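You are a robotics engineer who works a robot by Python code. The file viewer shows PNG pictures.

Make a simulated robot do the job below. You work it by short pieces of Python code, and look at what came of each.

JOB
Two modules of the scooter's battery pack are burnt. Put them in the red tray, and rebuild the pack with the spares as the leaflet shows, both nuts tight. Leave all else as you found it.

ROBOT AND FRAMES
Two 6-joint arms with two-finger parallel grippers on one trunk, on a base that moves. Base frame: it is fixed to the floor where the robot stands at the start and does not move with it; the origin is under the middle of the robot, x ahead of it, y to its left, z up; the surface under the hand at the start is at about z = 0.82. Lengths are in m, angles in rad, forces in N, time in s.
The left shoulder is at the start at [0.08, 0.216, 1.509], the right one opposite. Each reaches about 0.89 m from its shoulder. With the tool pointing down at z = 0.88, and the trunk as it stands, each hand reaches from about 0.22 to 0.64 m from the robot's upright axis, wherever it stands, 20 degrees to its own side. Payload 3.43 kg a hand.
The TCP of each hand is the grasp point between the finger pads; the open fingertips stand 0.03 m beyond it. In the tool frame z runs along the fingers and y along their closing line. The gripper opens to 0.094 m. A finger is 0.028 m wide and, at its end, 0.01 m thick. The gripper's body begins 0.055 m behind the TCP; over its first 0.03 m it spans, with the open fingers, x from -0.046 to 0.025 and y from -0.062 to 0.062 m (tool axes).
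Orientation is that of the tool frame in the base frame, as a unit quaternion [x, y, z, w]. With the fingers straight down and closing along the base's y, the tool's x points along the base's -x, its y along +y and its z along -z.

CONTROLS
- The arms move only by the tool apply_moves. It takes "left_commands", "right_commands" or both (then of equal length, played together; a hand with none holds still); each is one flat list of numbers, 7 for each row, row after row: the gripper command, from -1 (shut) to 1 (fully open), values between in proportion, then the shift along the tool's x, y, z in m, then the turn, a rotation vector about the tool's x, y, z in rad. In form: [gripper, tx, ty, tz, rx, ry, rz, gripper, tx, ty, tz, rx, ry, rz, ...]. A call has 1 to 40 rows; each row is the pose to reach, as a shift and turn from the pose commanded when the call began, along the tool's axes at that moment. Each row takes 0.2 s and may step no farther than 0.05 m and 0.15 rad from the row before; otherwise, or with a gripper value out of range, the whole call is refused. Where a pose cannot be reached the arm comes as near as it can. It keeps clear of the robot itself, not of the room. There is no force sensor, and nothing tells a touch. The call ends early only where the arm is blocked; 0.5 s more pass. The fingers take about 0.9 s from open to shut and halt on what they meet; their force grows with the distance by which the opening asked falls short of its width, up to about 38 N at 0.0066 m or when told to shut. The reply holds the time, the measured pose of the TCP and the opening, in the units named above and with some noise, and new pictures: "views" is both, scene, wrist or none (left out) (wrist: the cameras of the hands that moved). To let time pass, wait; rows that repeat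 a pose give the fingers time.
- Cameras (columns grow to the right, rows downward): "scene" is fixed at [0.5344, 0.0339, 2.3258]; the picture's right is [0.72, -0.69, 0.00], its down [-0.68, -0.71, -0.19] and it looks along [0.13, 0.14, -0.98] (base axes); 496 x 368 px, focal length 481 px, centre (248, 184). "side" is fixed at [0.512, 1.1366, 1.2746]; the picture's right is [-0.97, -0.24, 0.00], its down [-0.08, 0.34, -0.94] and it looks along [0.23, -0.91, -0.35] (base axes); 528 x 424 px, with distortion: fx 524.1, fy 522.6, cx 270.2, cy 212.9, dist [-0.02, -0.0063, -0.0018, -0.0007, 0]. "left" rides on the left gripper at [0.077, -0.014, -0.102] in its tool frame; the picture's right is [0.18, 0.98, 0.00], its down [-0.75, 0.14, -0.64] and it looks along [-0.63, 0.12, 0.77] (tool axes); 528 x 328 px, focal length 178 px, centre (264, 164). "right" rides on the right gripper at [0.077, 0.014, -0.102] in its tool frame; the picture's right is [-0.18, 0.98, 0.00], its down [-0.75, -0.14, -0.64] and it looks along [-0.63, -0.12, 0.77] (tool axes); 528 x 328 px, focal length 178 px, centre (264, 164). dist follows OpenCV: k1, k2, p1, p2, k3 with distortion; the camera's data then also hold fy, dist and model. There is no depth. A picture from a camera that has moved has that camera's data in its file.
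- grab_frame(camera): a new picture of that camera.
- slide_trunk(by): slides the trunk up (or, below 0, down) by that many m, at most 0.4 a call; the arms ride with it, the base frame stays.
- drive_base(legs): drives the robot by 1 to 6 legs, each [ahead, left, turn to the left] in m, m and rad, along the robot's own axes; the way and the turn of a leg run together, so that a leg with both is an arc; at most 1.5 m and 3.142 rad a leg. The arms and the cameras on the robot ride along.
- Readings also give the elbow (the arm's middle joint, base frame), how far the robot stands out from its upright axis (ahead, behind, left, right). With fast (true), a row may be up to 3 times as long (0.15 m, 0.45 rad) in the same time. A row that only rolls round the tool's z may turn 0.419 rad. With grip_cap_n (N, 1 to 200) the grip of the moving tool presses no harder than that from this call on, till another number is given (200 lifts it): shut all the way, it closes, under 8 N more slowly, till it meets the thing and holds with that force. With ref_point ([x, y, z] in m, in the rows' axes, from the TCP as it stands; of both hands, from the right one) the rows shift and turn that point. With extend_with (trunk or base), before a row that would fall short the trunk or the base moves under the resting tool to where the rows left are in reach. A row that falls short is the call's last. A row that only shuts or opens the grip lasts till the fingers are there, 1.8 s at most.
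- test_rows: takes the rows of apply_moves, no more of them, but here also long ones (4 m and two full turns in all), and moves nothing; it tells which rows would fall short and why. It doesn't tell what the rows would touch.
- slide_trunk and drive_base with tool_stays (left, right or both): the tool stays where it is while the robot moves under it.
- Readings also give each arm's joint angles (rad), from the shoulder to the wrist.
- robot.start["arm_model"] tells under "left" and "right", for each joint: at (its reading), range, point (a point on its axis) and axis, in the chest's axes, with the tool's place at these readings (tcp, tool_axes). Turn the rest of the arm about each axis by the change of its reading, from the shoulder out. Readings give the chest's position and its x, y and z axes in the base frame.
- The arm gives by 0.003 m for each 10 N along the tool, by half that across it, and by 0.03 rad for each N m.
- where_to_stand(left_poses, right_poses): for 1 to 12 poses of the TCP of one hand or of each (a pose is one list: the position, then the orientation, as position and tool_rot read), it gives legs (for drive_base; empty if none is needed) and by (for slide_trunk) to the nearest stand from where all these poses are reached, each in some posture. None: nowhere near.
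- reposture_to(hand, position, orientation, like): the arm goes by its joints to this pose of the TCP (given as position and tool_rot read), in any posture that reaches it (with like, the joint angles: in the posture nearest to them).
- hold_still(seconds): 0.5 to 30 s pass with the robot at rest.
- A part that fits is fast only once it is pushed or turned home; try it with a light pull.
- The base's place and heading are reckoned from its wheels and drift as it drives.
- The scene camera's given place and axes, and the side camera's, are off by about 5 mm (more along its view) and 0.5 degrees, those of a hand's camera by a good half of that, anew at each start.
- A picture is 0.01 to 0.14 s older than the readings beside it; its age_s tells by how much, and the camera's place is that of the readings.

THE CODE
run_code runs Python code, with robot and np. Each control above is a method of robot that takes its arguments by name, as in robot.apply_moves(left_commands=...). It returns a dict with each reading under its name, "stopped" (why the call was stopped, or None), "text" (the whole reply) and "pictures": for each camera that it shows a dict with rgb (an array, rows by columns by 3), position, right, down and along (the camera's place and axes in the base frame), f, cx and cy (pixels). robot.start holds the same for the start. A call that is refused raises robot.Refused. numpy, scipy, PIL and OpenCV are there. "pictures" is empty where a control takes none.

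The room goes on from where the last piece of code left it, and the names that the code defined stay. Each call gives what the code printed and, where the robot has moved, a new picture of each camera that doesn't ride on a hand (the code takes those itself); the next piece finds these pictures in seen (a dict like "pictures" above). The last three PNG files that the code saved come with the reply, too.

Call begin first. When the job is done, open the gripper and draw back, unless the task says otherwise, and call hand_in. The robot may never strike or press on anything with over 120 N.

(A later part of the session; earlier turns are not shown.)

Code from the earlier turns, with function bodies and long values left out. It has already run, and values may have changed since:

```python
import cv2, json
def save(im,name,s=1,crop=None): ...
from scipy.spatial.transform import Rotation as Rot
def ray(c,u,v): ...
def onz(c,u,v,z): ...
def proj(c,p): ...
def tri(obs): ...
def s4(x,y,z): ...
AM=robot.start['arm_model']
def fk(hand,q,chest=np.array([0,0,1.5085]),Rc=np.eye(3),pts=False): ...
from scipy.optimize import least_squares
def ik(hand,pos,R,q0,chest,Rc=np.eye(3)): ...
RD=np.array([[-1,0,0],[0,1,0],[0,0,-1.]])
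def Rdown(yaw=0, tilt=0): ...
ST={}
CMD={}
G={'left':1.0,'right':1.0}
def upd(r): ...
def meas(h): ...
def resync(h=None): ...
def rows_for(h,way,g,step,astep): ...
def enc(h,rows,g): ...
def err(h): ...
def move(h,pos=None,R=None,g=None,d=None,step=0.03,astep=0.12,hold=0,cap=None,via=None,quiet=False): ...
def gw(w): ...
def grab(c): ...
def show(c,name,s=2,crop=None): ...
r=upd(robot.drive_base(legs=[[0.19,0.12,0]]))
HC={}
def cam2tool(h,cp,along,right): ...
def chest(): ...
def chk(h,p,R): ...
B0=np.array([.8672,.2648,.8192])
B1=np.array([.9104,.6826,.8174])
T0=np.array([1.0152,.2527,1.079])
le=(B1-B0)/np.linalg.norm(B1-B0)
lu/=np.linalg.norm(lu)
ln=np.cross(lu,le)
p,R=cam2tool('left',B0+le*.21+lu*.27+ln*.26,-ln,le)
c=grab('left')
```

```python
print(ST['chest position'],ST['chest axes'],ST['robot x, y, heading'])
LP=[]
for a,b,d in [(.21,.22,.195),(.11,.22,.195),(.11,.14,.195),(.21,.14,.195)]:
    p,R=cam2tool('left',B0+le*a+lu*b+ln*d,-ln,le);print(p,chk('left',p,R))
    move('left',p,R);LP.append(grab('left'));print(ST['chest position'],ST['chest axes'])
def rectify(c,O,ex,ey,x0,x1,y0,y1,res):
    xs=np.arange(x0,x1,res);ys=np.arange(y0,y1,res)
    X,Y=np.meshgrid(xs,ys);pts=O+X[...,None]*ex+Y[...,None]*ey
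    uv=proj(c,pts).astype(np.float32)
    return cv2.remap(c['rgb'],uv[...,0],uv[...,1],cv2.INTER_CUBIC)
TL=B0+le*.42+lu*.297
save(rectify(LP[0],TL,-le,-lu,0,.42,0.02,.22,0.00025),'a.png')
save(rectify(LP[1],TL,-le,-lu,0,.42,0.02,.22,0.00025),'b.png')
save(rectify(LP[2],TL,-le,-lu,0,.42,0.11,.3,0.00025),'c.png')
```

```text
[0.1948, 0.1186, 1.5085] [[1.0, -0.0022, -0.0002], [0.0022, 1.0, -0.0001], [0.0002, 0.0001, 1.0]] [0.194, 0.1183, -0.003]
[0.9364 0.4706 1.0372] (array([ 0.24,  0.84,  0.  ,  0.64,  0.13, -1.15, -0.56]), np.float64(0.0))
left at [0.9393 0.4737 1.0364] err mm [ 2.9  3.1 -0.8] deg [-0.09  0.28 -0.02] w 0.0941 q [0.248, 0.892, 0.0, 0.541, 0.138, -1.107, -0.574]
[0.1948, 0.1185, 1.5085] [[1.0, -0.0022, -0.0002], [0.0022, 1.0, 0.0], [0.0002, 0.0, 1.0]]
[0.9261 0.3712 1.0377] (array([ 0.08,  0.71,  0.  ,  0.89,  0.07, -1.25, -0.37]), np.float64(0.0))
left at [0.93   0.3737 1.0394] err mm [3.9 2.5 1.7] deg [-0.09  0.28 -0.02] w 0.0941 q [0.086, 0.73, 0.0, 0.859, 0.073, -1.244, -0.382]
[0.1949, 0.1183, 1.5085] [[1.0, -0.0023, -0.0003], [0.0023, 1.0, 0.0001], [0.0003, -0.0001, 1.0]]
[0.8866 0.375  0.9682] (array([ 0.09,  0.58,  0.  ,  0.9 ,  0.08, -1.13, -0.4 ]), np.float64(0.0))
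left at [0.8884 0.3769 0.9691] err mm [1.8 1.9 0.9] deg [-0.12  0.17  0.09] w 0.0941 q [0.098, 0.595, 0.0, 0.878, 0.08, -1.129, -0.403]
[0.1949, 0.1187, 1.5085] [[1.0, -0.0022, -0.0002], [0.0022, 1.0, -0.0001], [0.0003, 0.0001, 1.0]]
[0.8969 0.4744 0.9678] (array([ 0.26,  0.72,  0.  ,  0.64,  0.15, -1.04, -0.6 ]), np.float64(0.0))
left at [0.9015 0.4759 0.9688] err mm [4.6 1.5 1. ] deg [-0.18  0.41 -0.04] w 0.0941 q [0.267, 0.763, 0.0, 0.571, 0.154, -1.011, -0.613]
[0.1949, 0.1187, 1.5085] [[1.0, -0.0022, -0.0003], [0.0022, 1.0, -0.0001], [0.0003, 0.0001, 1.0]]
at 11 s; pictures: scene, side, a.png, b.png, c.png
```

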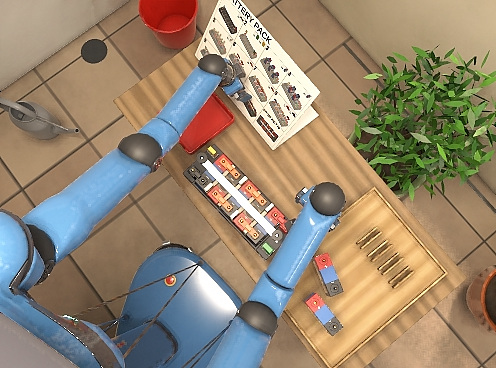

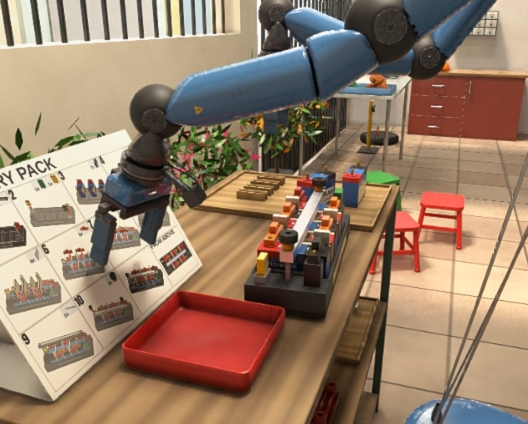

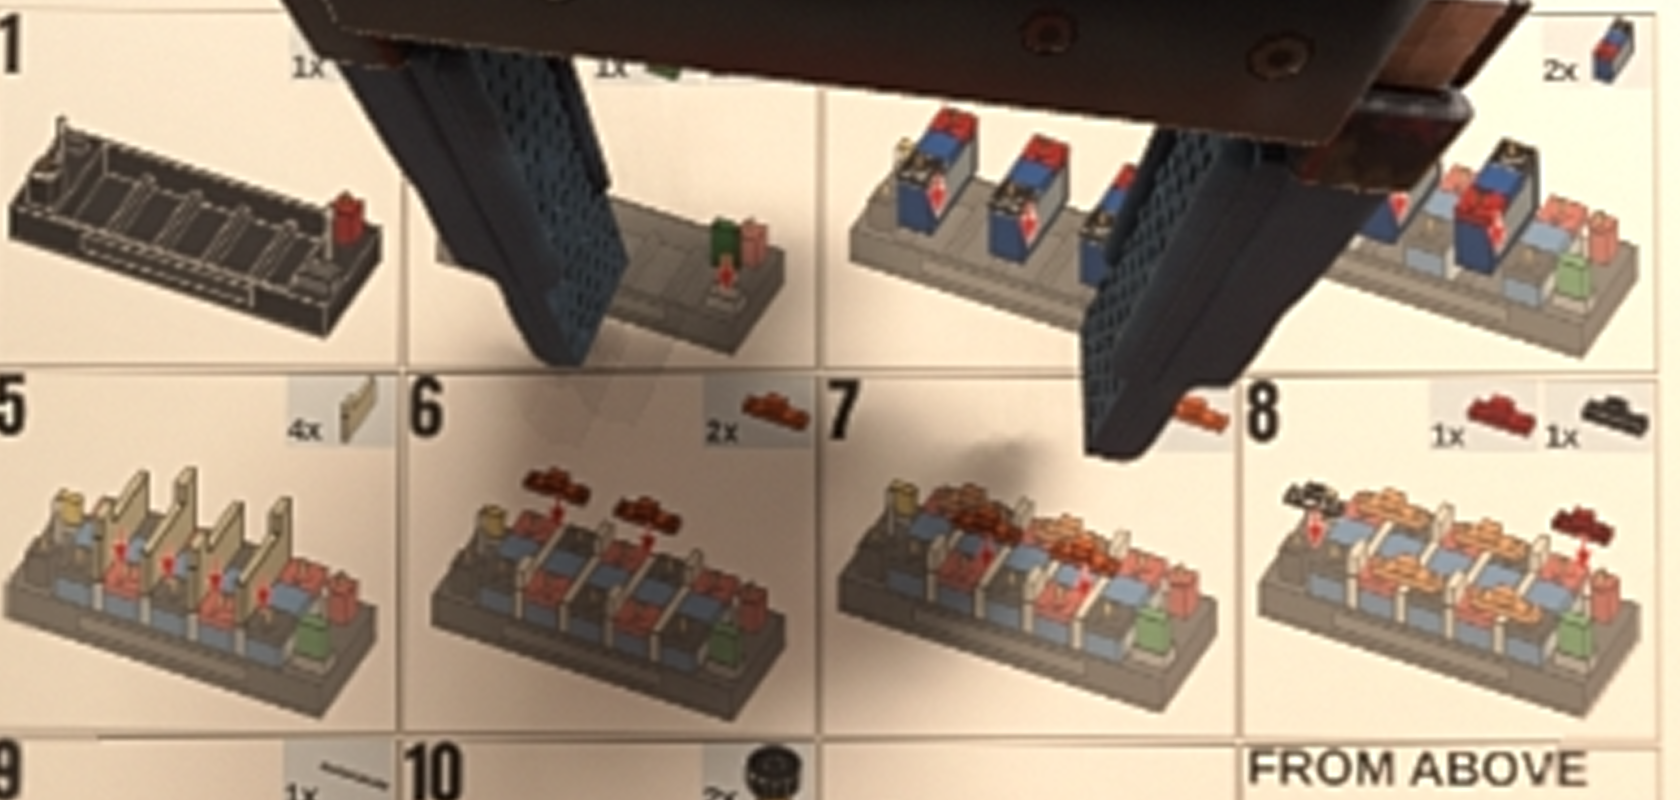

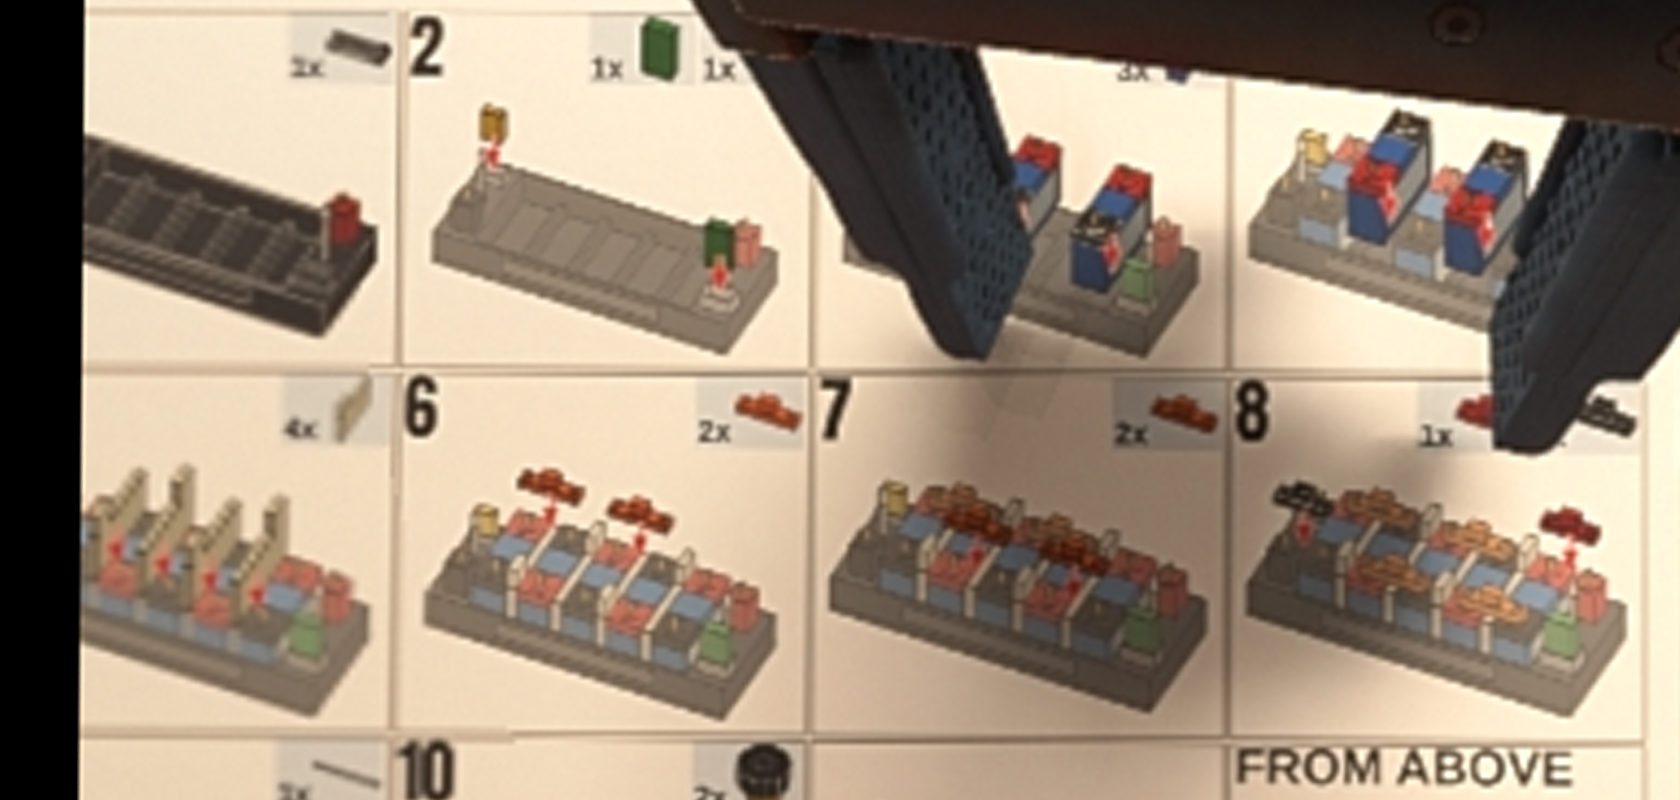

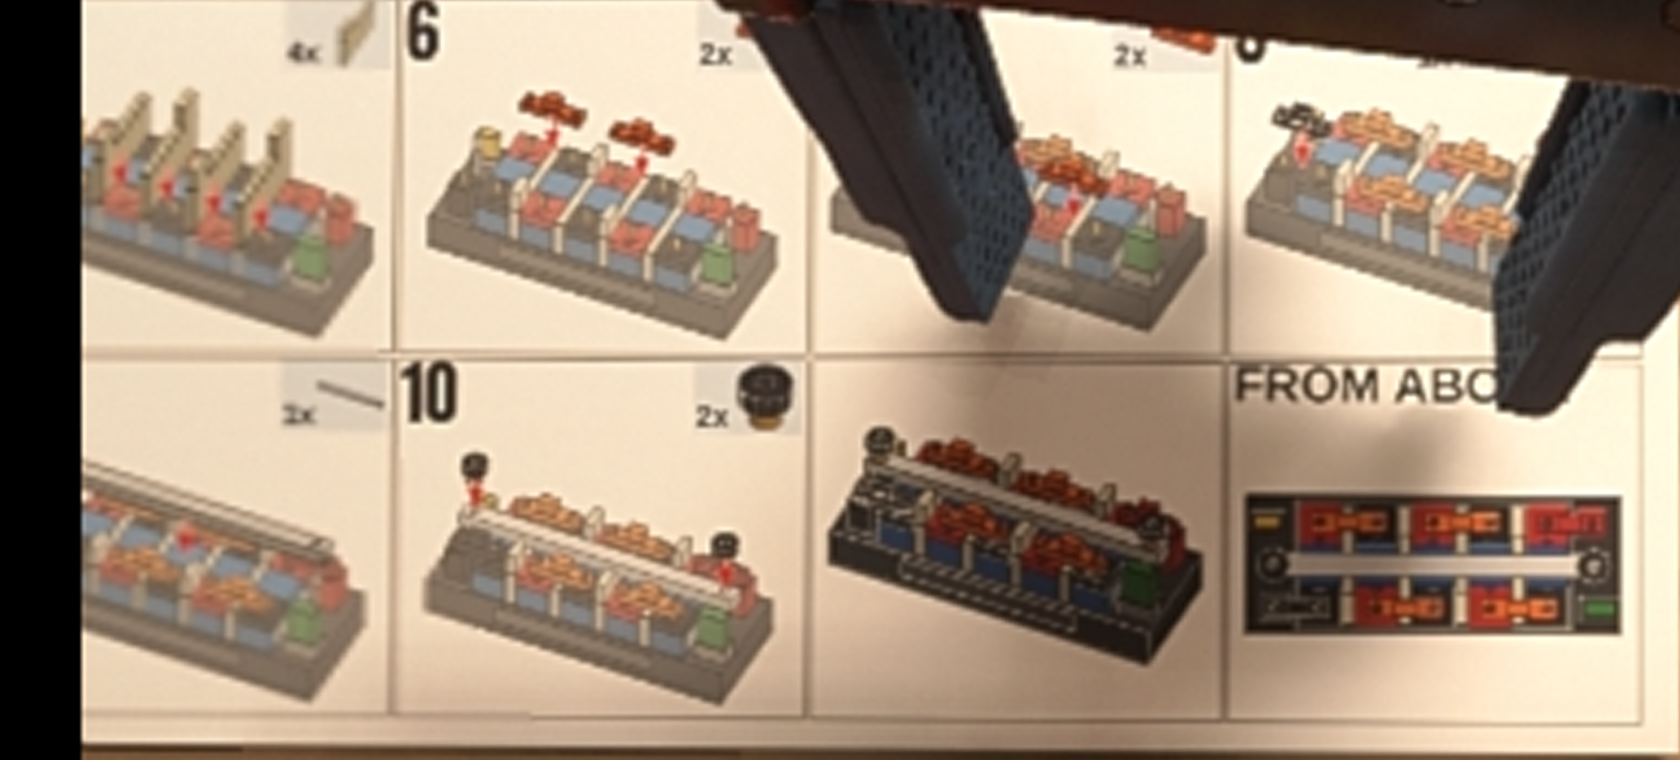

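```python
move('left',(0.76,0.40,1.06),Rdown(0,10),via=[((0.85,0.46,1.06),None)])
move('right',(0.72,-0.08,1.07),Rdown(0))
V=[]
for p in [(0.75,0.33,1.02),(0.75,0.22,1.02),(0.75,0.12,1.02)]:
    move('left',p,Rdown(0,0));V.append(grab('left'))
for c,n in zip(V,'abc'): show(c,n+'.png',3,(0,0,528,220))
```

```text
left at [0.7618 0.3985 1.0616] err mm [ 1.8 -1.5  1.6] deg [0.23 0.02 0.02] w 0.0941 q [0.145, 0.321, 0.0, 1.642, 0.023, -1.791, -0.136]
right at [ 0.7202 -0.0776  1.0717] err mm [0.2 2.4 1.7] deg [ 0.11 -0.   -0.11] w 0.0939 q [-0.049, 0.307, 0.0, 1.702, 0.0, -2.011, 0.049]
left at [0.7493 0.3304 1.019 ] err mm [-0.7  0.4 -1. ] deg [ 0.11 -0.11  0.  ] w 0.0941 q [-0.003, 0.349, 0.0, 1.475, -0.002, -1.824, 0.005]
left at [0.7529 0.2212 1.0197] err mm [ 2.9  1.2 -0.3] deg [0.   0.11 0.  ] w 0.0941 q [-0.227, 0.398, 0.0, 1.4, 0.002, -1.801, 0.23]
left at [0.753  0.1197 1.0178] err mm [ 3.  -0.3 -2.2] deg [0.   0.11 0.  ] w 0.0941 q [-0.415, 0.494, 0.0, 1.248, 0.002, -1.744, 0.419]
at 19 s; pictures: scene, side, a.png, b.png, c.png
```

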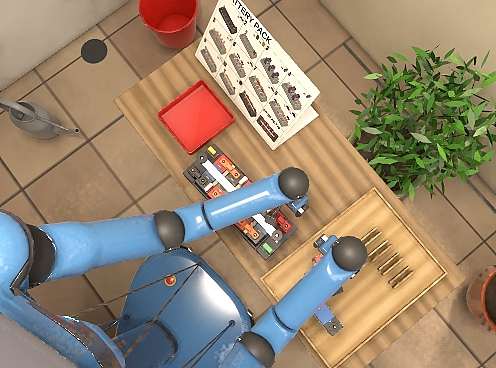

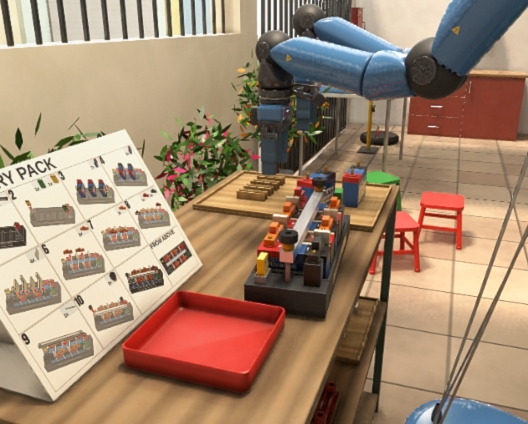

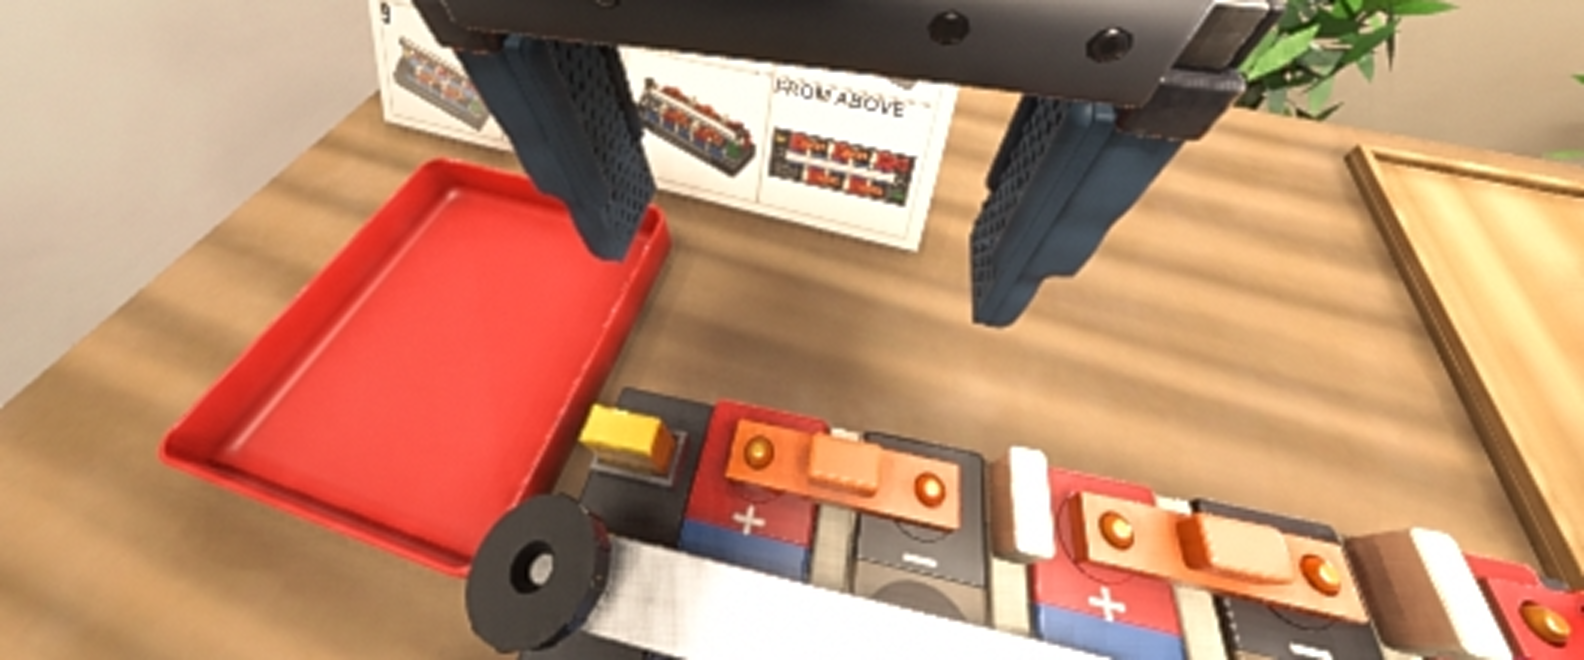

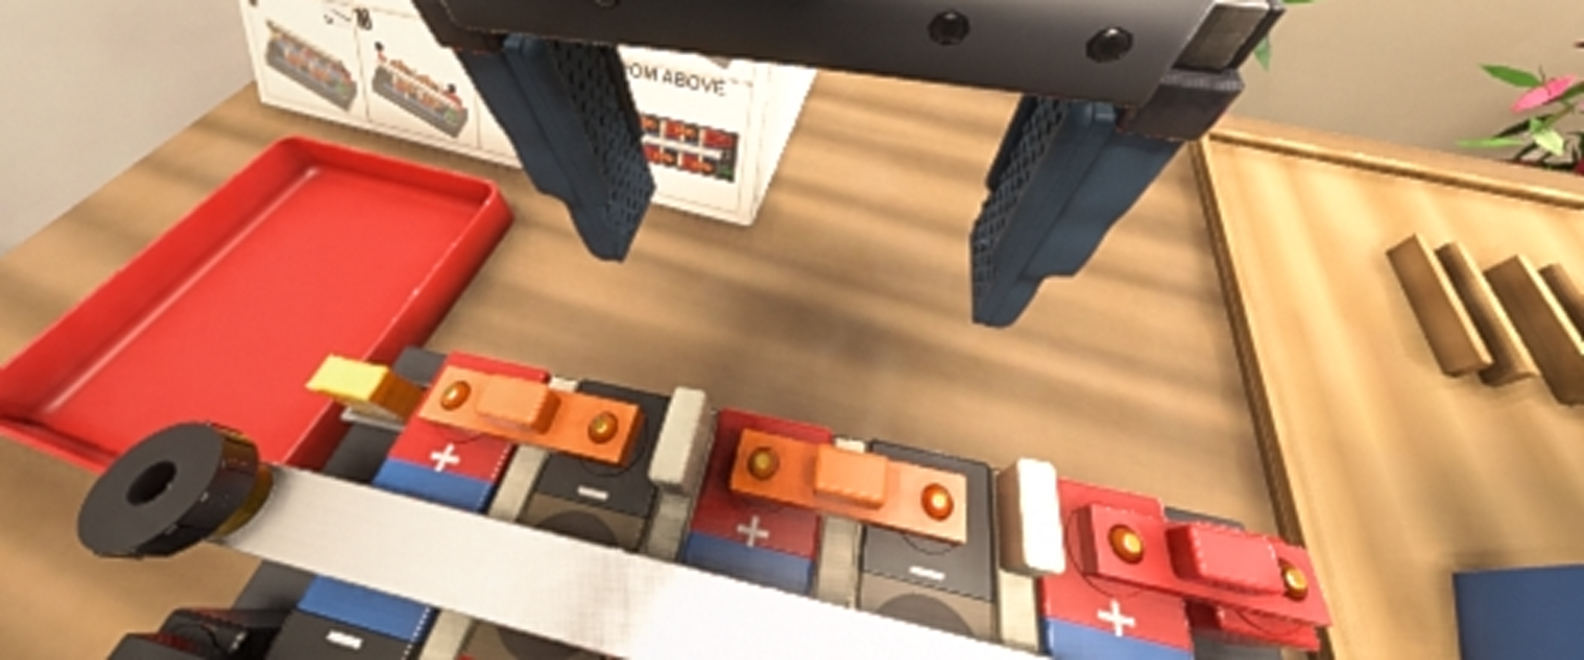

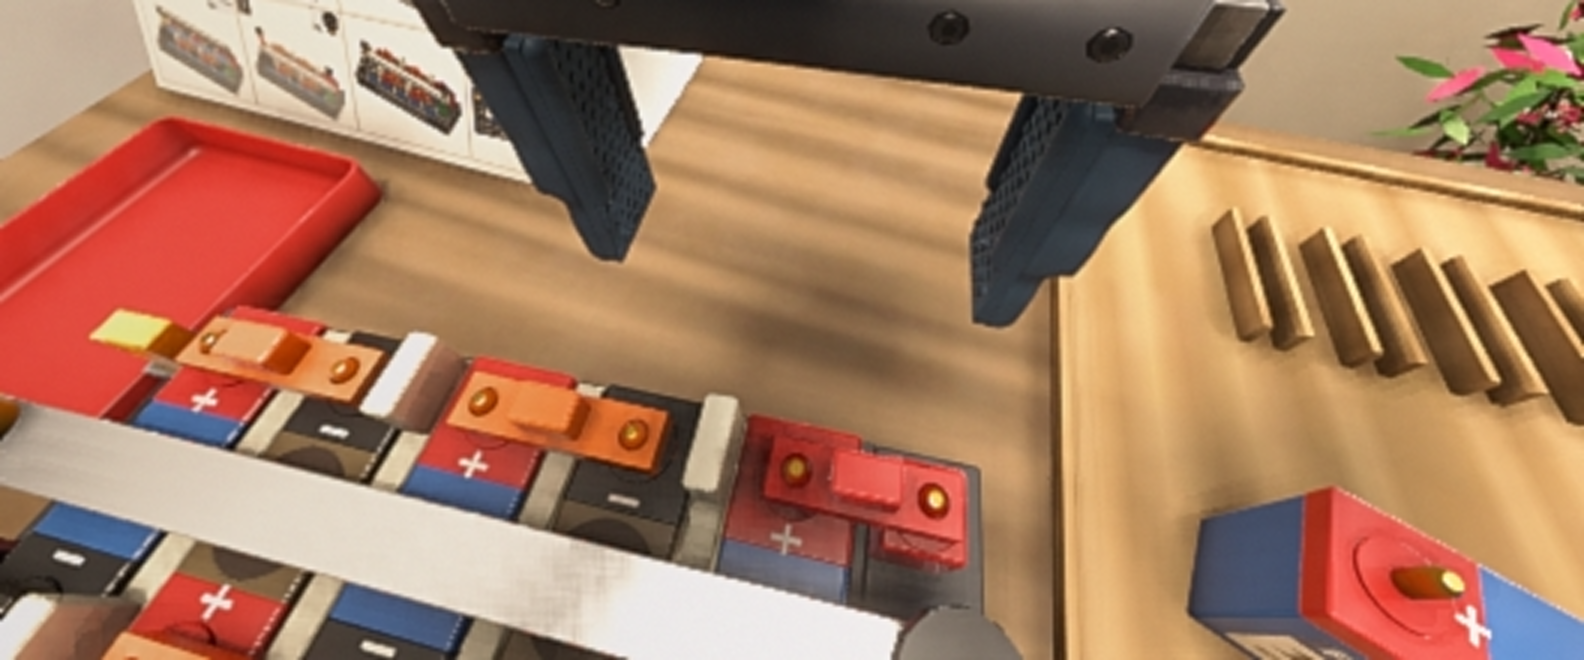

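```python
for i in range(4):
    r=upd(robot.hold_still(seconds=0.5));print(ST['left_position'],ST['left_tool_rot'],ST['left_joint angles'],ST['chest position'],ST['right_position'])
ref=grab('left')
def shift(a,b,box):
    x0,y0,x1,y1=box
    A=cv2.cvtColor(a['rgb'],cv2.COLOR_RGB2GRAY).astype(np.float32)[y0:y1,x0:x1];B=cv2.cvtColor(b['rgb'],cv2.COLOR_RGB2GRAY).astype(np.float32)[y0:y1,x0:x1]
    w=np.eye(2,3,dtype=np.float32)
    _,w=cv2.findTransformECC(A,B,w,cv2.MOTION_TRANSLATION,(3,100,1e-5),None,5)
    return w[:,2]
p0=np.array([0.75,0.12,1.02])
for d in [(0.02,0,0),(-.02,0,0),(0,.02,0),(0,-.02,0),(0,0,.02),(0,0,-.01)]:
    move('left',p0+d,quiet=True);move('left',p0)
    c=grab('left');X=onz(ref,280,60,.9)
    print(d,'img',shift(ref,c,(200,10,400,90)),'pred',proj(c,X)-proj(ref,X))
for i in range(6):
    move('left',d=(-0.0005,0,0))
    c=grab('left');print('img',shift(ref,c,(200,10,400,90)),'pred',proj(c,X)-proj(ref,X))
```

```text
[0.753, 0.1199, 1.0178] [0.0, 1.0, 0.0, -0.001] [-0.414, 0.492, 0.0, 1.248, 0.003, -1.744, 0.417] [0.1949, 0.1181, 1.5085] [0.7204, -0.0779, 1.0716]
[0.7529, 0.1201, 1.0178] [0.0, 1.0, 0.0, -0.001] [-0.414, 0.492, 0.0, 1.248, 0.003, -1.744, 0.417] [0.1949, 0.1185, 1.5085] [0.7203, -0.0776, 1.0717]
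[0.7529, 0.1202, 1.0178] [0.0, 1.0, 0.0, -0.001] [-0.414, 0.492, 0.0, 1.248, 0.003, -1.744, 0.417] [0.1948, 0.1185, 1.5085] [0.7203, -0.0776, 1.0717]
[0.753, 0.1201, 1.0178] [0.0, 1.0, 0.0, -0.001] [-0.414, 0.492, 0.0, 1.248, 0.003, -1.744, 0.417] [0.1949, 0.1184, 1.5085] [0.7203, -0.0777, 1.0717]
left at [0.7506 0.1195 1.021 ] err mm [ 0.6 -0.5  1. ] deg [0.   0.11 0.  ] w 0.0941 q [-0.414, 0.494, 0.0, 1.251, 0.003, -1.747, 0.417]
(0.02, 0, 0) img [-0.5637 -0.0083] pred [ 1.672  -2.3866]
left at [0.7503 0.1197 1.0191] err mm [ 0.3 -0.3 -0.9] deg [0.   0.23 0.  ] w 0.0941 q [-0.415, 0.49, 0.0, 1.257, 0.003, -1.751, 0.419]
(-0.02, 0, 0) img [-0.4774  1.2295] pred [1.4376 0.4207]
left at [0.7502 0.119  1.0203] err mm [ 0.2 -1.   0.3] deg [0.   0.11 0.  ] w 0.0941 q [-0.417, 0.49, 0.0, 1.258, 0.002, -1.751, 0.421]
(0, 0.02, 0) img [0.0285 1.9452] pred [ 1.56   -0.7606]
left at [0.7491 0.1202 1.0218] err mm [-0.9  0.2  1.8] deg [-0.34  0.23 -0.  ] w 0.0941 q [-0.419, 0.489, 0.0, 1.264, 0.003, -1.754, 0.422]
(0, -0.02, 0) img [-0.6963  3.1482] pred [0.0454 0.8398]
left at [0.7511 0.1208 1.0208] err mm [1.1 0.8 0.8] deg [-0.23  0.23 -0.  ] w 0.0941 q [-0.415, 0.489, 0.0, 1.26, 0.003, -1.754, 0.419]
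(0, 0, 0.02) img [-1.8947  1.5553] pred [-0.963   0.7231]
left at [0.7504 0.1192 1.0205] err mm [ 0.4 -0.8  0.5] deg [-0.23  0.23 -0.  ] w 0.0941 q [-0.415, 0.49, 0.0, 1.255, 0.003, -1.747, 0.419]
(0, 0, -0.01) img [-0.2505  0.4376] pred [ 1.0865 -0.7016]
left at [0.7506 0.1208 1.0213] err mm [1.1 0.8 1.3] deg [-0.23  0.23 -0.  ] w 0.0941 q [-0.417, 0.49, 0.0, 1.257, 0.003, -1.751, 0.419]
img [-0.2723  1.4487] pred [2.3693 0.1721]
left at [0.7506 0.1207 1.0213] err mm [1.6 0.7 1.3] deg [-0.23  0.23 -0.  ] w 0.0941 q [-0.417, 0.49, 0.0, 1.257, 0.003, -1.751, 0.421]
img [-0.2013  1.4342] pred [2.3619 0.1361]
left at [0.7502 0.1207 1.0188] err mm [ 1.7  0.7 -1.2] deg [-0.23  0.23 -0.  ] w 0.0941 q [-0.417, 0.489, 0.0, 1.258, 0.003, -1.749, 0.421]
img [-0.3482  3.0474] pred [0.7876 1.6034]
left at [0.7489 0.1214 1.0198] err mm [ 0.9  1.4 -0.2] deg [-0.23  0.23 -0.  ] w 0.0941 q [-0.417, 0.485, 0.0, 1.26, 0.003, -1.749, 0.421]
img [-0.9084  3.3583] pred [1.7737 1.3087]
left at [0.7489 0.1215 1.0198] err mm [ 1.4  1.5 -0.2] deg [-0.23  0.23 -0.  ] w 0.0941 q [-0.417, 0.485, 0.0, 1.262, 0.003, -1.749, 0.421]
img [-1.104   3.3436] pred [1.7017 1.2893]
left at [0.7477 0.1212 1.018 ] err mm [ 0.7  1.2 -2. ] deg [-0.23  0.23 -0.  ] w 0.0941 q [-0.417, 0.482, 0.0, 1.265, 0.003, -1.751, 0.421]
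img [-1.3933  4.8666] pred [0.1407 2.3871]
at 32 s; pictures: scene, side
```

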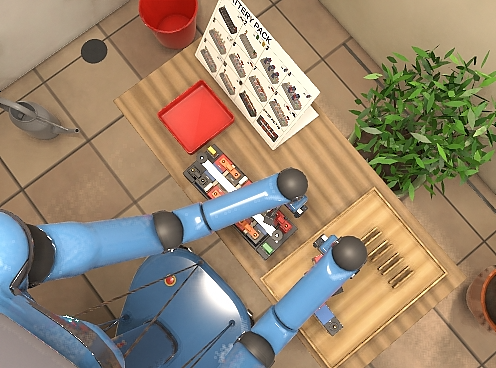

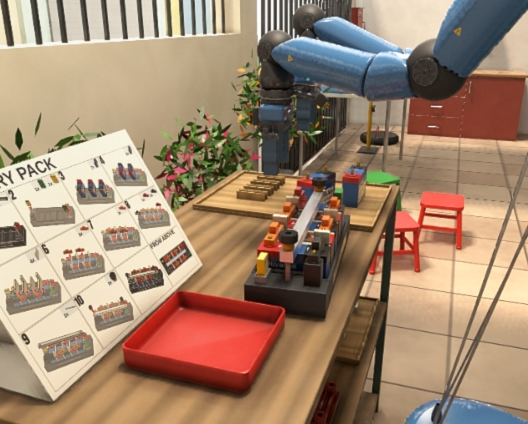

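```python
def grabx(h,n=1):
    c=dict(grab(h))
    if n>1:
        acc=c['rgb'].astype(np.float32)
        for i in range(n-1): acc+=grab(h)['rgb']
        c['rgb']=np.clip(acc/n+.5,0,255).astype(np.uint8)
    c['h']=h;c['tool']=meas(h);c['cmd']=(CMD[h][0].copy(),CMD[h][1].copy());c['q']=list(ST[h+'_joint angles']);c['w']=ST[h+'_grip_width'];c['t']=ST['clock']
    return c
def u3(x,y): return (527-((x+.5)/3-.5), 219-((y+.5)/3-.5))
print('plus3',tri([(V[0],*u3(1106,604)),(V[1],*u3(753,531)),(V[2],*u3(474,464))]))
print('plus1',tri([(V[0],*u3(749,521)),(V[1],*u3(445,457)),(V[2],*u3(204,401))]))
print('post3',tri([(V[0],*u3(1118,531)),(V[1],*u3(761,462)),(V[2],*u3(481,400))]))
print('nut',tri([(V[0],*u3(532,573)),(V[1],*u3(150,486))]))
move('right',(0.70,-0.2,1.05),Rdown(0))
DL=[]
poses=[((.70,.15,1.03),0,0),((.69,.22,1.02),0,0),((.69,.31,1.02),0,0),((.69,.31,1.02),-45,0),((.67,.27,1.02),-90,0),((.67,.17,1.02),-90,0),((.65,.22,1.02),-135,0),((.69,.2,1.02),-45,0),((.69,.2,1.02),45,0),((.67,.17,1.02),90,0),((.67,.27,1.02),90,0),((.65,.22,1.02),135,0),((.69,.25,1.02),45,0),((.69,.22,1.0),0,20),((.71,.22,1.04),0,-5)]
for p,yaw,t in poses:
    R=Rdown(yaw,t);print(chk('left',p,R),end=' ')
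    move('left',p,R,astep=.15);DL.append(grabx('left',2))
ex=np.array([0,-1.,0]);ey=np.array([-1.,0,0])
def top(c,z,x0=.59,x1=.76,y0=0.01,y1=.43,res=.0004): return rectify(c,np.array([x1,y1,z]),ex,ey,0,y1-y0,0,x1-x0,res)
save(np.vstack([top(DL[i],.9) for i in (0,1,2)]),'a.png')
save(np.vstack([top(DL[i],.9) for i in (4,6,9)]),'b.png')
show(DL[1],'c.png',3,(0,0,528,220))
```

```text
plus3 (array([0.6935, 0.2215, 0.909 ]), [array([0.3, 1.2]), array([-0. , -0.8]), array([ 0.2, -0.2])])
plus1 (array([0.6942, 0.3339, 0.9088]), [array([-0.2,  1.1]), array([ 0.4, -1.1]), array([0. , 0.1])])
post3 (array([0.7109, 0.2218, 0.9247]), [array([0.4, 1.2]), array([-0.3, -0.9]), array([ 0.4, -0.1])])
nut (array([0.6694, 0.3802, 0.9548]), [array([-0.6,  1.5]), array([ 1.1, -1.3])])
right at [ 0.7039 -0.1969  1.0487] err mm [ 3.9  3.1 -1.3] deg [ 0.11 -0.   -0.11] w 0.0939 q [0.223, 0.276, 0.0, 1.682, 0.0, -1.957, -0.223]
(array([-0.4 ,  0.32,  0.  ,  1.55,  0.  , -1.87,  0.4 ]), np.float64(0.0)) left at [0.7017 0.1477 1.0276] err mm [ 1.7 -2.3 -2.4] deg [-0.23  0.23 -0.  ] w 0.0941 q [-0.405, 0.325, 0.0, 1.539, 0.003, -1.866, 0.408]
(array([-0.26,  0.22,  0.  ,  1.65,  0.  , -1.88,  0.26]), np.float64(0.0)) left at [0.6883 0.2193 1.0187] err mm [-1.7 -0.7 -1.3] deg [-0.34  0.23 -0.  ] w 0.0941 q [-0.262, 0.225, 0.0, 1.649, 0.005, -1.876, 0.267]
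(array([-0.05,  0.19,  0.  ,  1.7 , -0.  , -1.89,  0.05]), np.float64(0.0)) left at [0.6929 0.311  1.0164] err mm [ 2.9  1.  -3.6] deg [-0.34  0.23 -0.  ] w 0.0941 q [-0.045, 0.19, 0.0, 1.689, 0.005, -1.883, 0.049]
(array([-0.05,  0.19,  0.  ,  1.7 ,  0.  , -1.89, -0.73]), np.float64(0.0)) left at [0.693  0.3109 1.0193] err mm [ 3.   0.9 -0.7] deg [-0.12  0.3   0.08] w 0.0941 q [-0.051, 0.197, 0.0, 1.691, 0.002, -1.895, -0.733]
(array([-0.15,  0.15,  0.  ,  1.76,  0.  , -1.91, -1.42]), np.float64(0.0)) left at [0.6695 0.2699 1.0198] err mm [-0.5 -0.1 -0.2] deg [-0.08  0.08 -0.16] w 0.0941 q [-0.155, 0.147, 0.0, 1.759, 0.0, -1.908, -1.417]
(array([-0.38,  0.22,  0.  ,  1.66,  0.  , -1.88, -1.18]), np.float64(0.0)) left at [0.6707 0.1705 1.0195] err mm [ 0.7  0.5 -0.5] deg [ 0.08  0.08 -0.08] w 0.0941 q [-0.386, 0.222, 0.0, 1.658, 0.0, -1.883, -1.183]
(array([-0.28,  0.12,  0.  ,  1.79,  0.  , -1.91, -2.07]), np.float64(0.0)) left at [0.6503 0.2212 1.0201] err mm [0.3 1.2 0.1] deg [-0.24  0.27 -0.33] w 0.0941 q [-0.284, 0.124, 0.0, 1.789, 0.005, -1.913, -2.072]
(array([-0.3 ,  0.24,  0.  ,  1.63,  0.  , -1.87, -0.48]), np.float64(0.0)) left at [0.692  0.2    1.0196] err mm [ 2.   0.  -0.4] deg [-0.21  0.09  0.23] w 0.0941 q [-0.304, 0.246, 0.0, 1.625, 0.003, -1.871, -0.475]
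(array([-0.3 ,  0.24,  0.  ,  1.63,  0.  , -1.87,  1.09]), np.float64(0.0)) left at [0.6911 0.2012 1.0196] err mm [ 1.1  1.2 -0.4] deg [-0.11 -0.04  0.28] w 0.0941 q [-0.304, 0.244, 0.0, 1.628, 0.002, -1.873, 1.096]
(array([-0.38,  0.22,  0.  ,  1.66,  0.  , -1.88,  1.96]), np.float64(0.0)) left at [0.6702 0.1694 1.0202] err mm [ 0.2 -0.6  0.2] deg [0.16 0.16 0.  ] w 0.0941 q [-0.391, 0.218, 0.0, 1.663, -0.002, -1.885, 1.965]
(array([-0.15,  0.15,  0.  ,  1.76,  0.  , -1.91,  1.72]), np.float64(0.0)) left at [0.672  0.2706 1.021 ] err mm [2.  0.6 1. ] deg [ 0.    0.16 -0.08] w 0.0941 q [-0.154, 0.15, 0.0, 1.759, 0.0, -1.911, 1.726]
(array([-0.29,  0.12,  0.  ,  1.79,  0.  , -1.91,  2.64]), np.float64(0.0)) left at [0.6501 0.2217 1.0208] err mm [0.1 1.7 0.8] deg [-0.27  0.24 -0.03] w 0.0941 q [-0.283, 0.126, 0.0, 1.787, 0.005, -1.915, 2.642]
(array([-0.19,  0.21,  0.  ,  1.68,  0.  , -1.89,  0.98]), np.float64(0.0)) left at [0.6896 0.2495 1.0185] err mm [-0.4 -0.5 -1.5] deg [ 0.02  0.26 -0.08] w 0.0941 q [-0.192, 0.209, 0.0, 1.674, 0.002, -1.887, 0.979]
(array([-0.31,  0.03,  0.  ,  1.8 , -0.11, -1.5 ,  0.3 ]), np.float64(0.0)) left at [0.6914 0.2212 1.0003] err mm [1.4 1.2 0.3] deg [-0.23 -0.04 -0.04] w 0.0941 q [-0.307, 0.031, 0.0, 1.801, -0.101, -1.497, 0.3]
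(array([-0.24,  0.34,  0.  ,  1.55,  0.02, -1.98,  0.25]), np.float64(0.0)) left at [0.7123 0.2225 1.0419] err mm [2.3 2.5 1.9] deg [-0.12  0.16 -0.11] w 0.0941 q [-0.236, 0.342, 0.0, 1.555, 0.026, -1.981, 0.246]
at 58 s; pictures: scene, side, a.png, b.png, c.png
```

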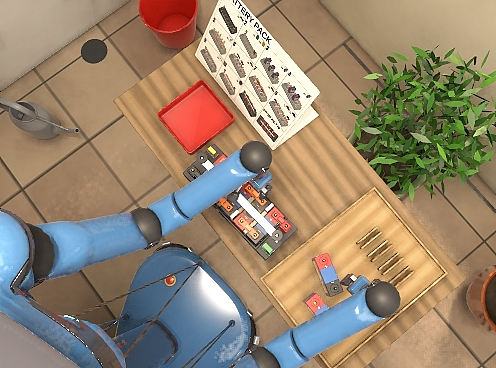

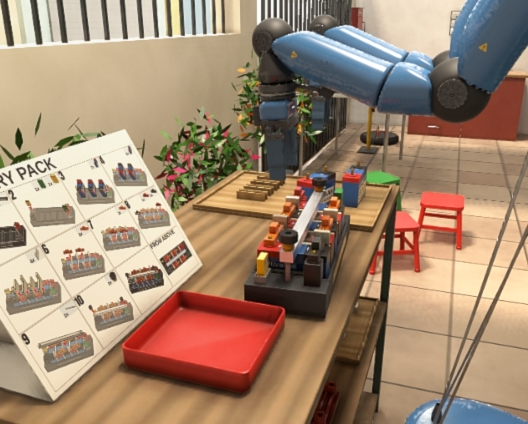

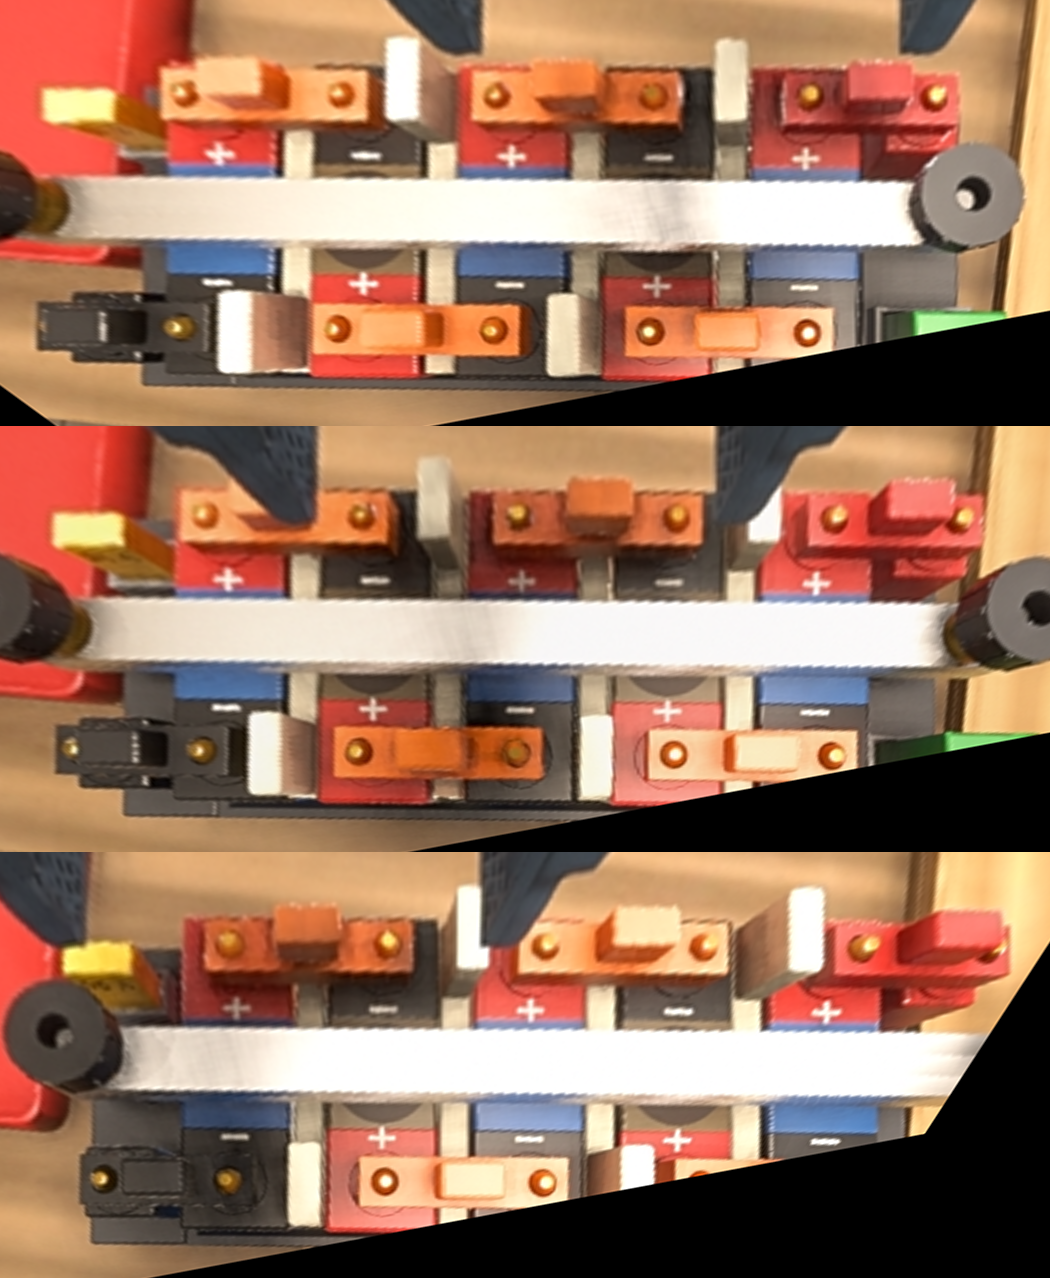

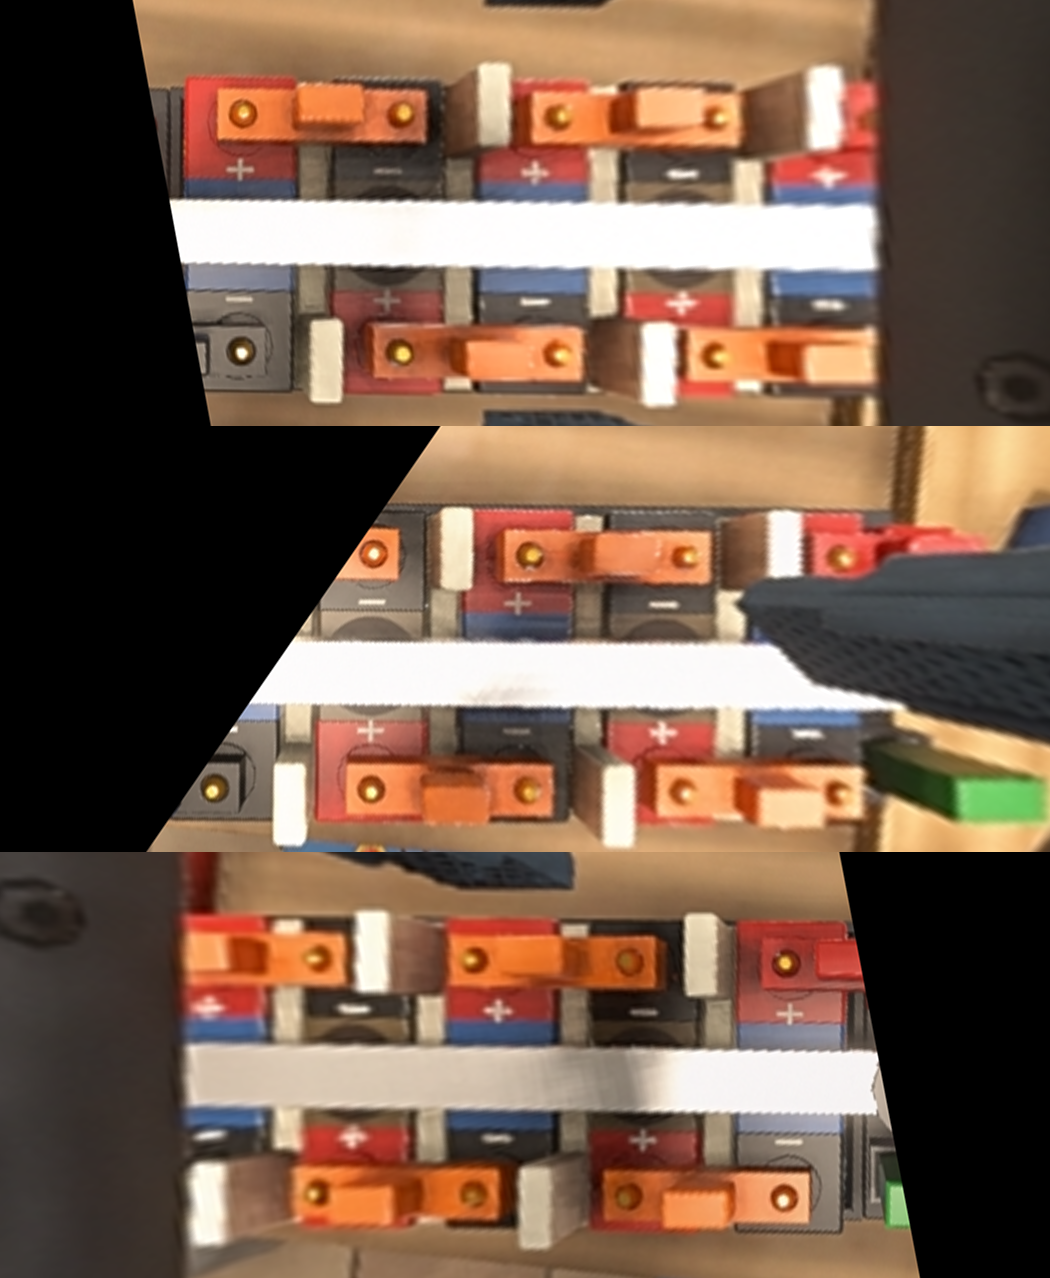

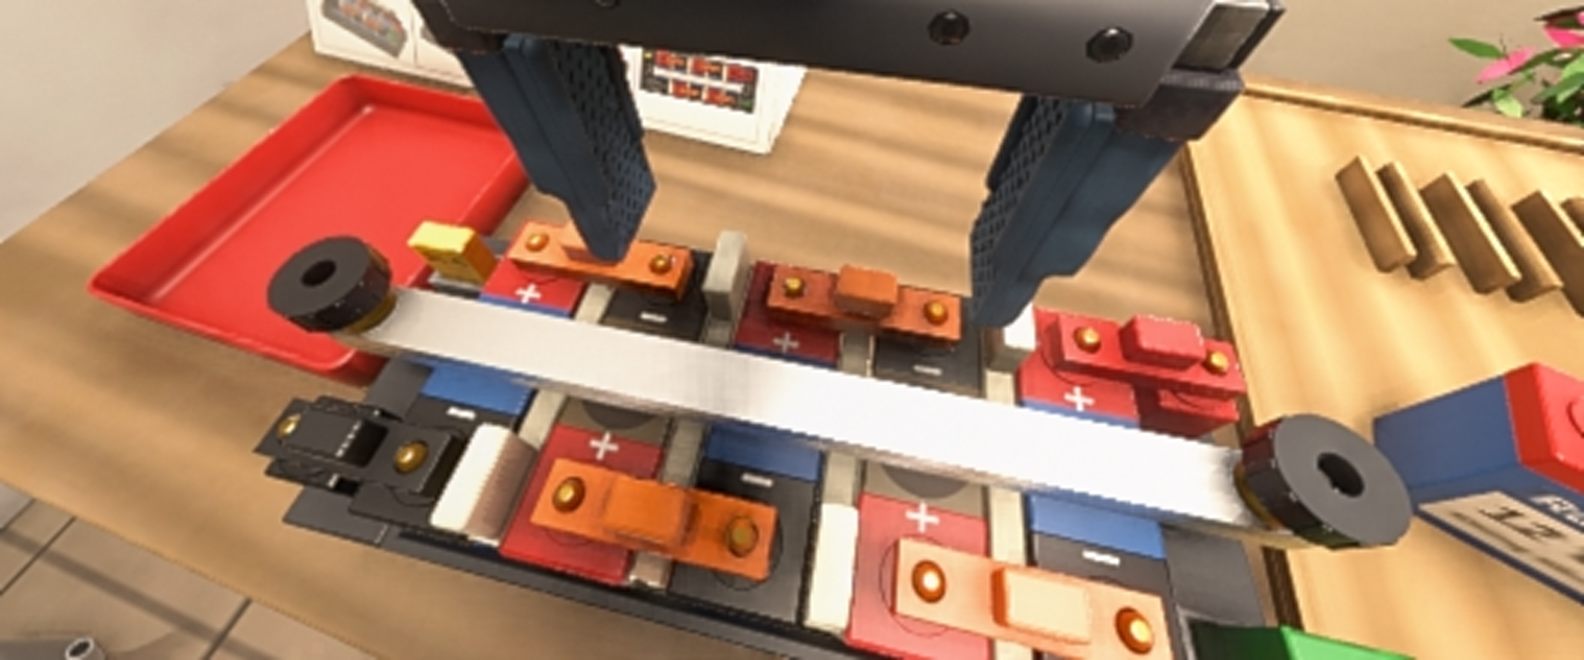

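```python
from scipy import ndimage as ndi
EX=np.array([1.,0,0]);EY=np.array([0,1.,0]);EZ=np.array([0,0,1.])
def tmpl(kind,res=.00025):
    xs=np.arange(-22,23)*res;xs2=np.arange(-32,33)*res
    X,Y=np.meshgrid(xs,xs2)   # X along module length, Y across
    t=((abs(X)<.0009)&(abs(Y)<.0055)).astype(np.float32)
    if kind=='+': t=np.maximum(t,((abs(Y)<.0009)&(abs(X)<.005)).astype(np.float32))
    return cv2.GaussianBlur(t,(0,0),2.2)
TM={k:tmpl(k) for k in '+-'}
def findmark(c,p,kind,srch=.006,ax=EX,res=.00025):
    ay=np.cross(EZ,ax)
    nx=22+int(srch/res);ny=32+int(srch/res)
    q=p-c['position']
    if q@c['along']<0.02: return None
    uv=proj(c,p)
    if not(6<uv[0]<521 and 5<uv[1]<215): return None
    im=rectify(c,p,ax,ay,-nx*res,(nx+.5)*res,-ny*res,(ny+.5)*res,res)
    g=im[...,1:].astype(np.float32).mean(2)
    m=cv2.matchTemplate(g,TM[kind],cv2.TM_CCOEFF_NORMED)
    j,i=np.unravel_index(m.argmax(),m.shape)
    if i in(0,m.shape[1]-1) or j in(0,m.shape[0]-1): return None
    di=.5*(m[j,i-1]-m[j,i+1])/(m[j,i-1]-2*m[j,i]+m[j,i+1]);dj=.5*(m[j-1,i]-m[j+1,i])/(m[j-1,i]-2*m[j,i]+m[j+1,i])
    X=p+ax*(i+di-(nx-22))*res+ay*(j+dj-(ny-32))*res
    return proj(c,X),m[j,i],X
MK=[];KIND=[]
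for i in range(5):
    y=.334-.0563*i
    MK+=[np.array([.6935,y,.909]),np.array([.644,y,.909])];KIND+=(['+','-'] if i%2==0 else ['-','+'])
MK=np.array(MK)
for c in V: c['h']='left'
def toolof(c):
    Rc=np.array([c['right'],c['down'],c['along']]).T;Rc=Rot.from_matrix(Rc).as_matrix()
    R=Rc@HC[c['h']][1].T;return np.array(c['position'])-R@HC[c['h']][0],R
obs=[]
for k,c in enumerate(DL):
    s=''
    for j in range(10):
        o=findmark(c,MK[j],KIND[j],.007)
        if o and o[1]>.62: obs.append((k,j,o[0]));s+=' %d:%.2f(%.1f,%.1f)'%(j,o[1],*((o[2]-MK[j])[:2]*1e3))
    print(k,s)
```

```text
0  0:0.82(2.1,0.3) 2:0.91(1.6,0.2) 3:0.94(1.9,1.1) 4:0.87(1.2,0.5) 5:0.85(1.3,1.2) 6:0.95(0.8,0.2) 7:0.95(0.9,1.0) 8:0.83(0.3,0.1) 9:0.81(0.3,0.5)
1  0:0.87(1.7,-0.6) 1:0.81(2.1,0.2) 2:0.95(1.4,-0.6) 3:0.96(1.7,0.1) 4:0.89(0.9,-0.6) 5:0.80(1.1,-0.1) 6:0.86(0.5,-1.2) 7:0.94(0.7,-0.2) 8:0.83(0.1,-1.0) 9:0.78(0.2,-0.5)
2  0:0.90(0.7,0.0) 1:0.86(0.9,0.7) 2:0.87(0.2,-0.0) 3:0.94(0.6,0.5) 4:0.83(-0.1,-0.2) 5:0.77(-0.0,0.4) 6:0.91(-0.5,-0.6) 7:0.94(-0.3,-0.1) 8:0.83(-1.0,-1.0) 9:0.68(-1.0,-0.4)
3  0:0.86(-1.7,-0.8) 1:0.78(-1.5,-0.5) 2:0.94(-2.2,-1.1) 3:0.94(-1.9,-0.8) 4:0.85(-2.6,-1.3) 5:0.80(-2.5,-1.1) 7:0.73(-2.5,-1.7) 9:0.84(-3.4,-2.0)
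4  0:0.93(-2.6,0.6) 1:0.72(-2.9,1.0) 2:0.90(-3.2,0.2) 3:0.87(-3.3,0.5) 4:0.84(-3.8,-0.0) 5:0.84(-4.0,0.1) 6:0.91(-4.3,-0.3) 7:0.89(-4.3,-0.1) 8:0.73(-5.2,0.1) 9:0.77(-5.0,-0.1)
5  4:0.94(-4.5,2.3) 5:0.76(-4.4,2.8) 6:0.94(-5.2,2.5) 7:0.92(-5.0,2.6) 8:0.82(-5.9,2.6) 9:0.84(-5.7,2.7)
6  2:0.88(-3.5,3.9) 3:0.88(-3.1,4.4) 4:0.87(-4.0,4.2) 5:0.79(-3.6,4.4) 6:0.95(-4.5,4.5) 7:0.91(-4.0,5.0) 9:0.77(-4.6,5.7)
7  0:0.89(-0.7,2.1) 2:0.94(-1.2,1.5) 3:0.81(-1.2,1.9) 4:0.89(-1.6,1.1) 5:0.84(-1.7,1.2) 6:0.93(-2.0,0.2) 7:0.96(-2.0,0.6) 8:0.86(-2.5,-0.3) 9:0.83(-2.6,0.1)
8  0:0.79(2.4,2.0) 2:0.92(2.1,2.1) 3:0.90(2.3,2.7) 4:0.87(1.6,2.6) 5:0.87(1.7,2.9) 6:0.93(1.1,2.4) 7:0.91(1.2,3.1) 8:0.86(0.6,2.4)
9  0:0.78(3.6,2.4) 1:0.78(4.4,1.8) 2:0.91(3.3,2.6) 3:0.85(3.9,3.4) 4:0.87(2.7,3.8) 5:0.85(3.2,4.2) 6:0.90(2.1,4.0) 7:0.91(2.6,4.5) 8:0.76(1.5,4.4) 9:0.75(1.8,4.8)
10  0:0.86(2.2,4.2) 1:0.87(2.5,4.3) 2:0.91(1.7,4.1) 3:0.93(1.9,4.6) 4:0.84(1.1,4.2) 5:0.78(1.2,4.5)
11  0:0.86(-0.4,5.4) 2:0.94(-1.0,5.4) 3:0.94(-0.5,5.8) 4:0.90(-1.6,5.3) 5:0.93(-1.1,5.8) 6:0.84(-2.2,5.2) 7:0.88(-1.6,5.8) 9:0.73(-2.4,5.8)
12  0:0.84(2.7,1.7) 2:0.91(2.3,2.0) 3:0.96(2.4,2.5) 4:0.89(1.8,2.0) 5:0.80(1.7,2.5) 6:0.93(1.3,1.7)
13  3:0.91(1.5,0.9) 5:0.79(1.0,0.2) 7:0.75(0.6,-0.5)
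14  0:0.86(1.3,-0.0) 1:0.82(1.5,0.7) 2:0.95(0.9,0.0) 3:0.94(1.1,0.6) 4:0.90(0.6,-0.2) 5:0.82(0.6,0.2) 6:0.90(0.2,-0.6) 7:0.88(0.2,0.1) 8:0.82(-0.2,-0.9) 9:0.76(-0.4,-0.4)
at 58 s; pictures: none, as the robot has not moved
```

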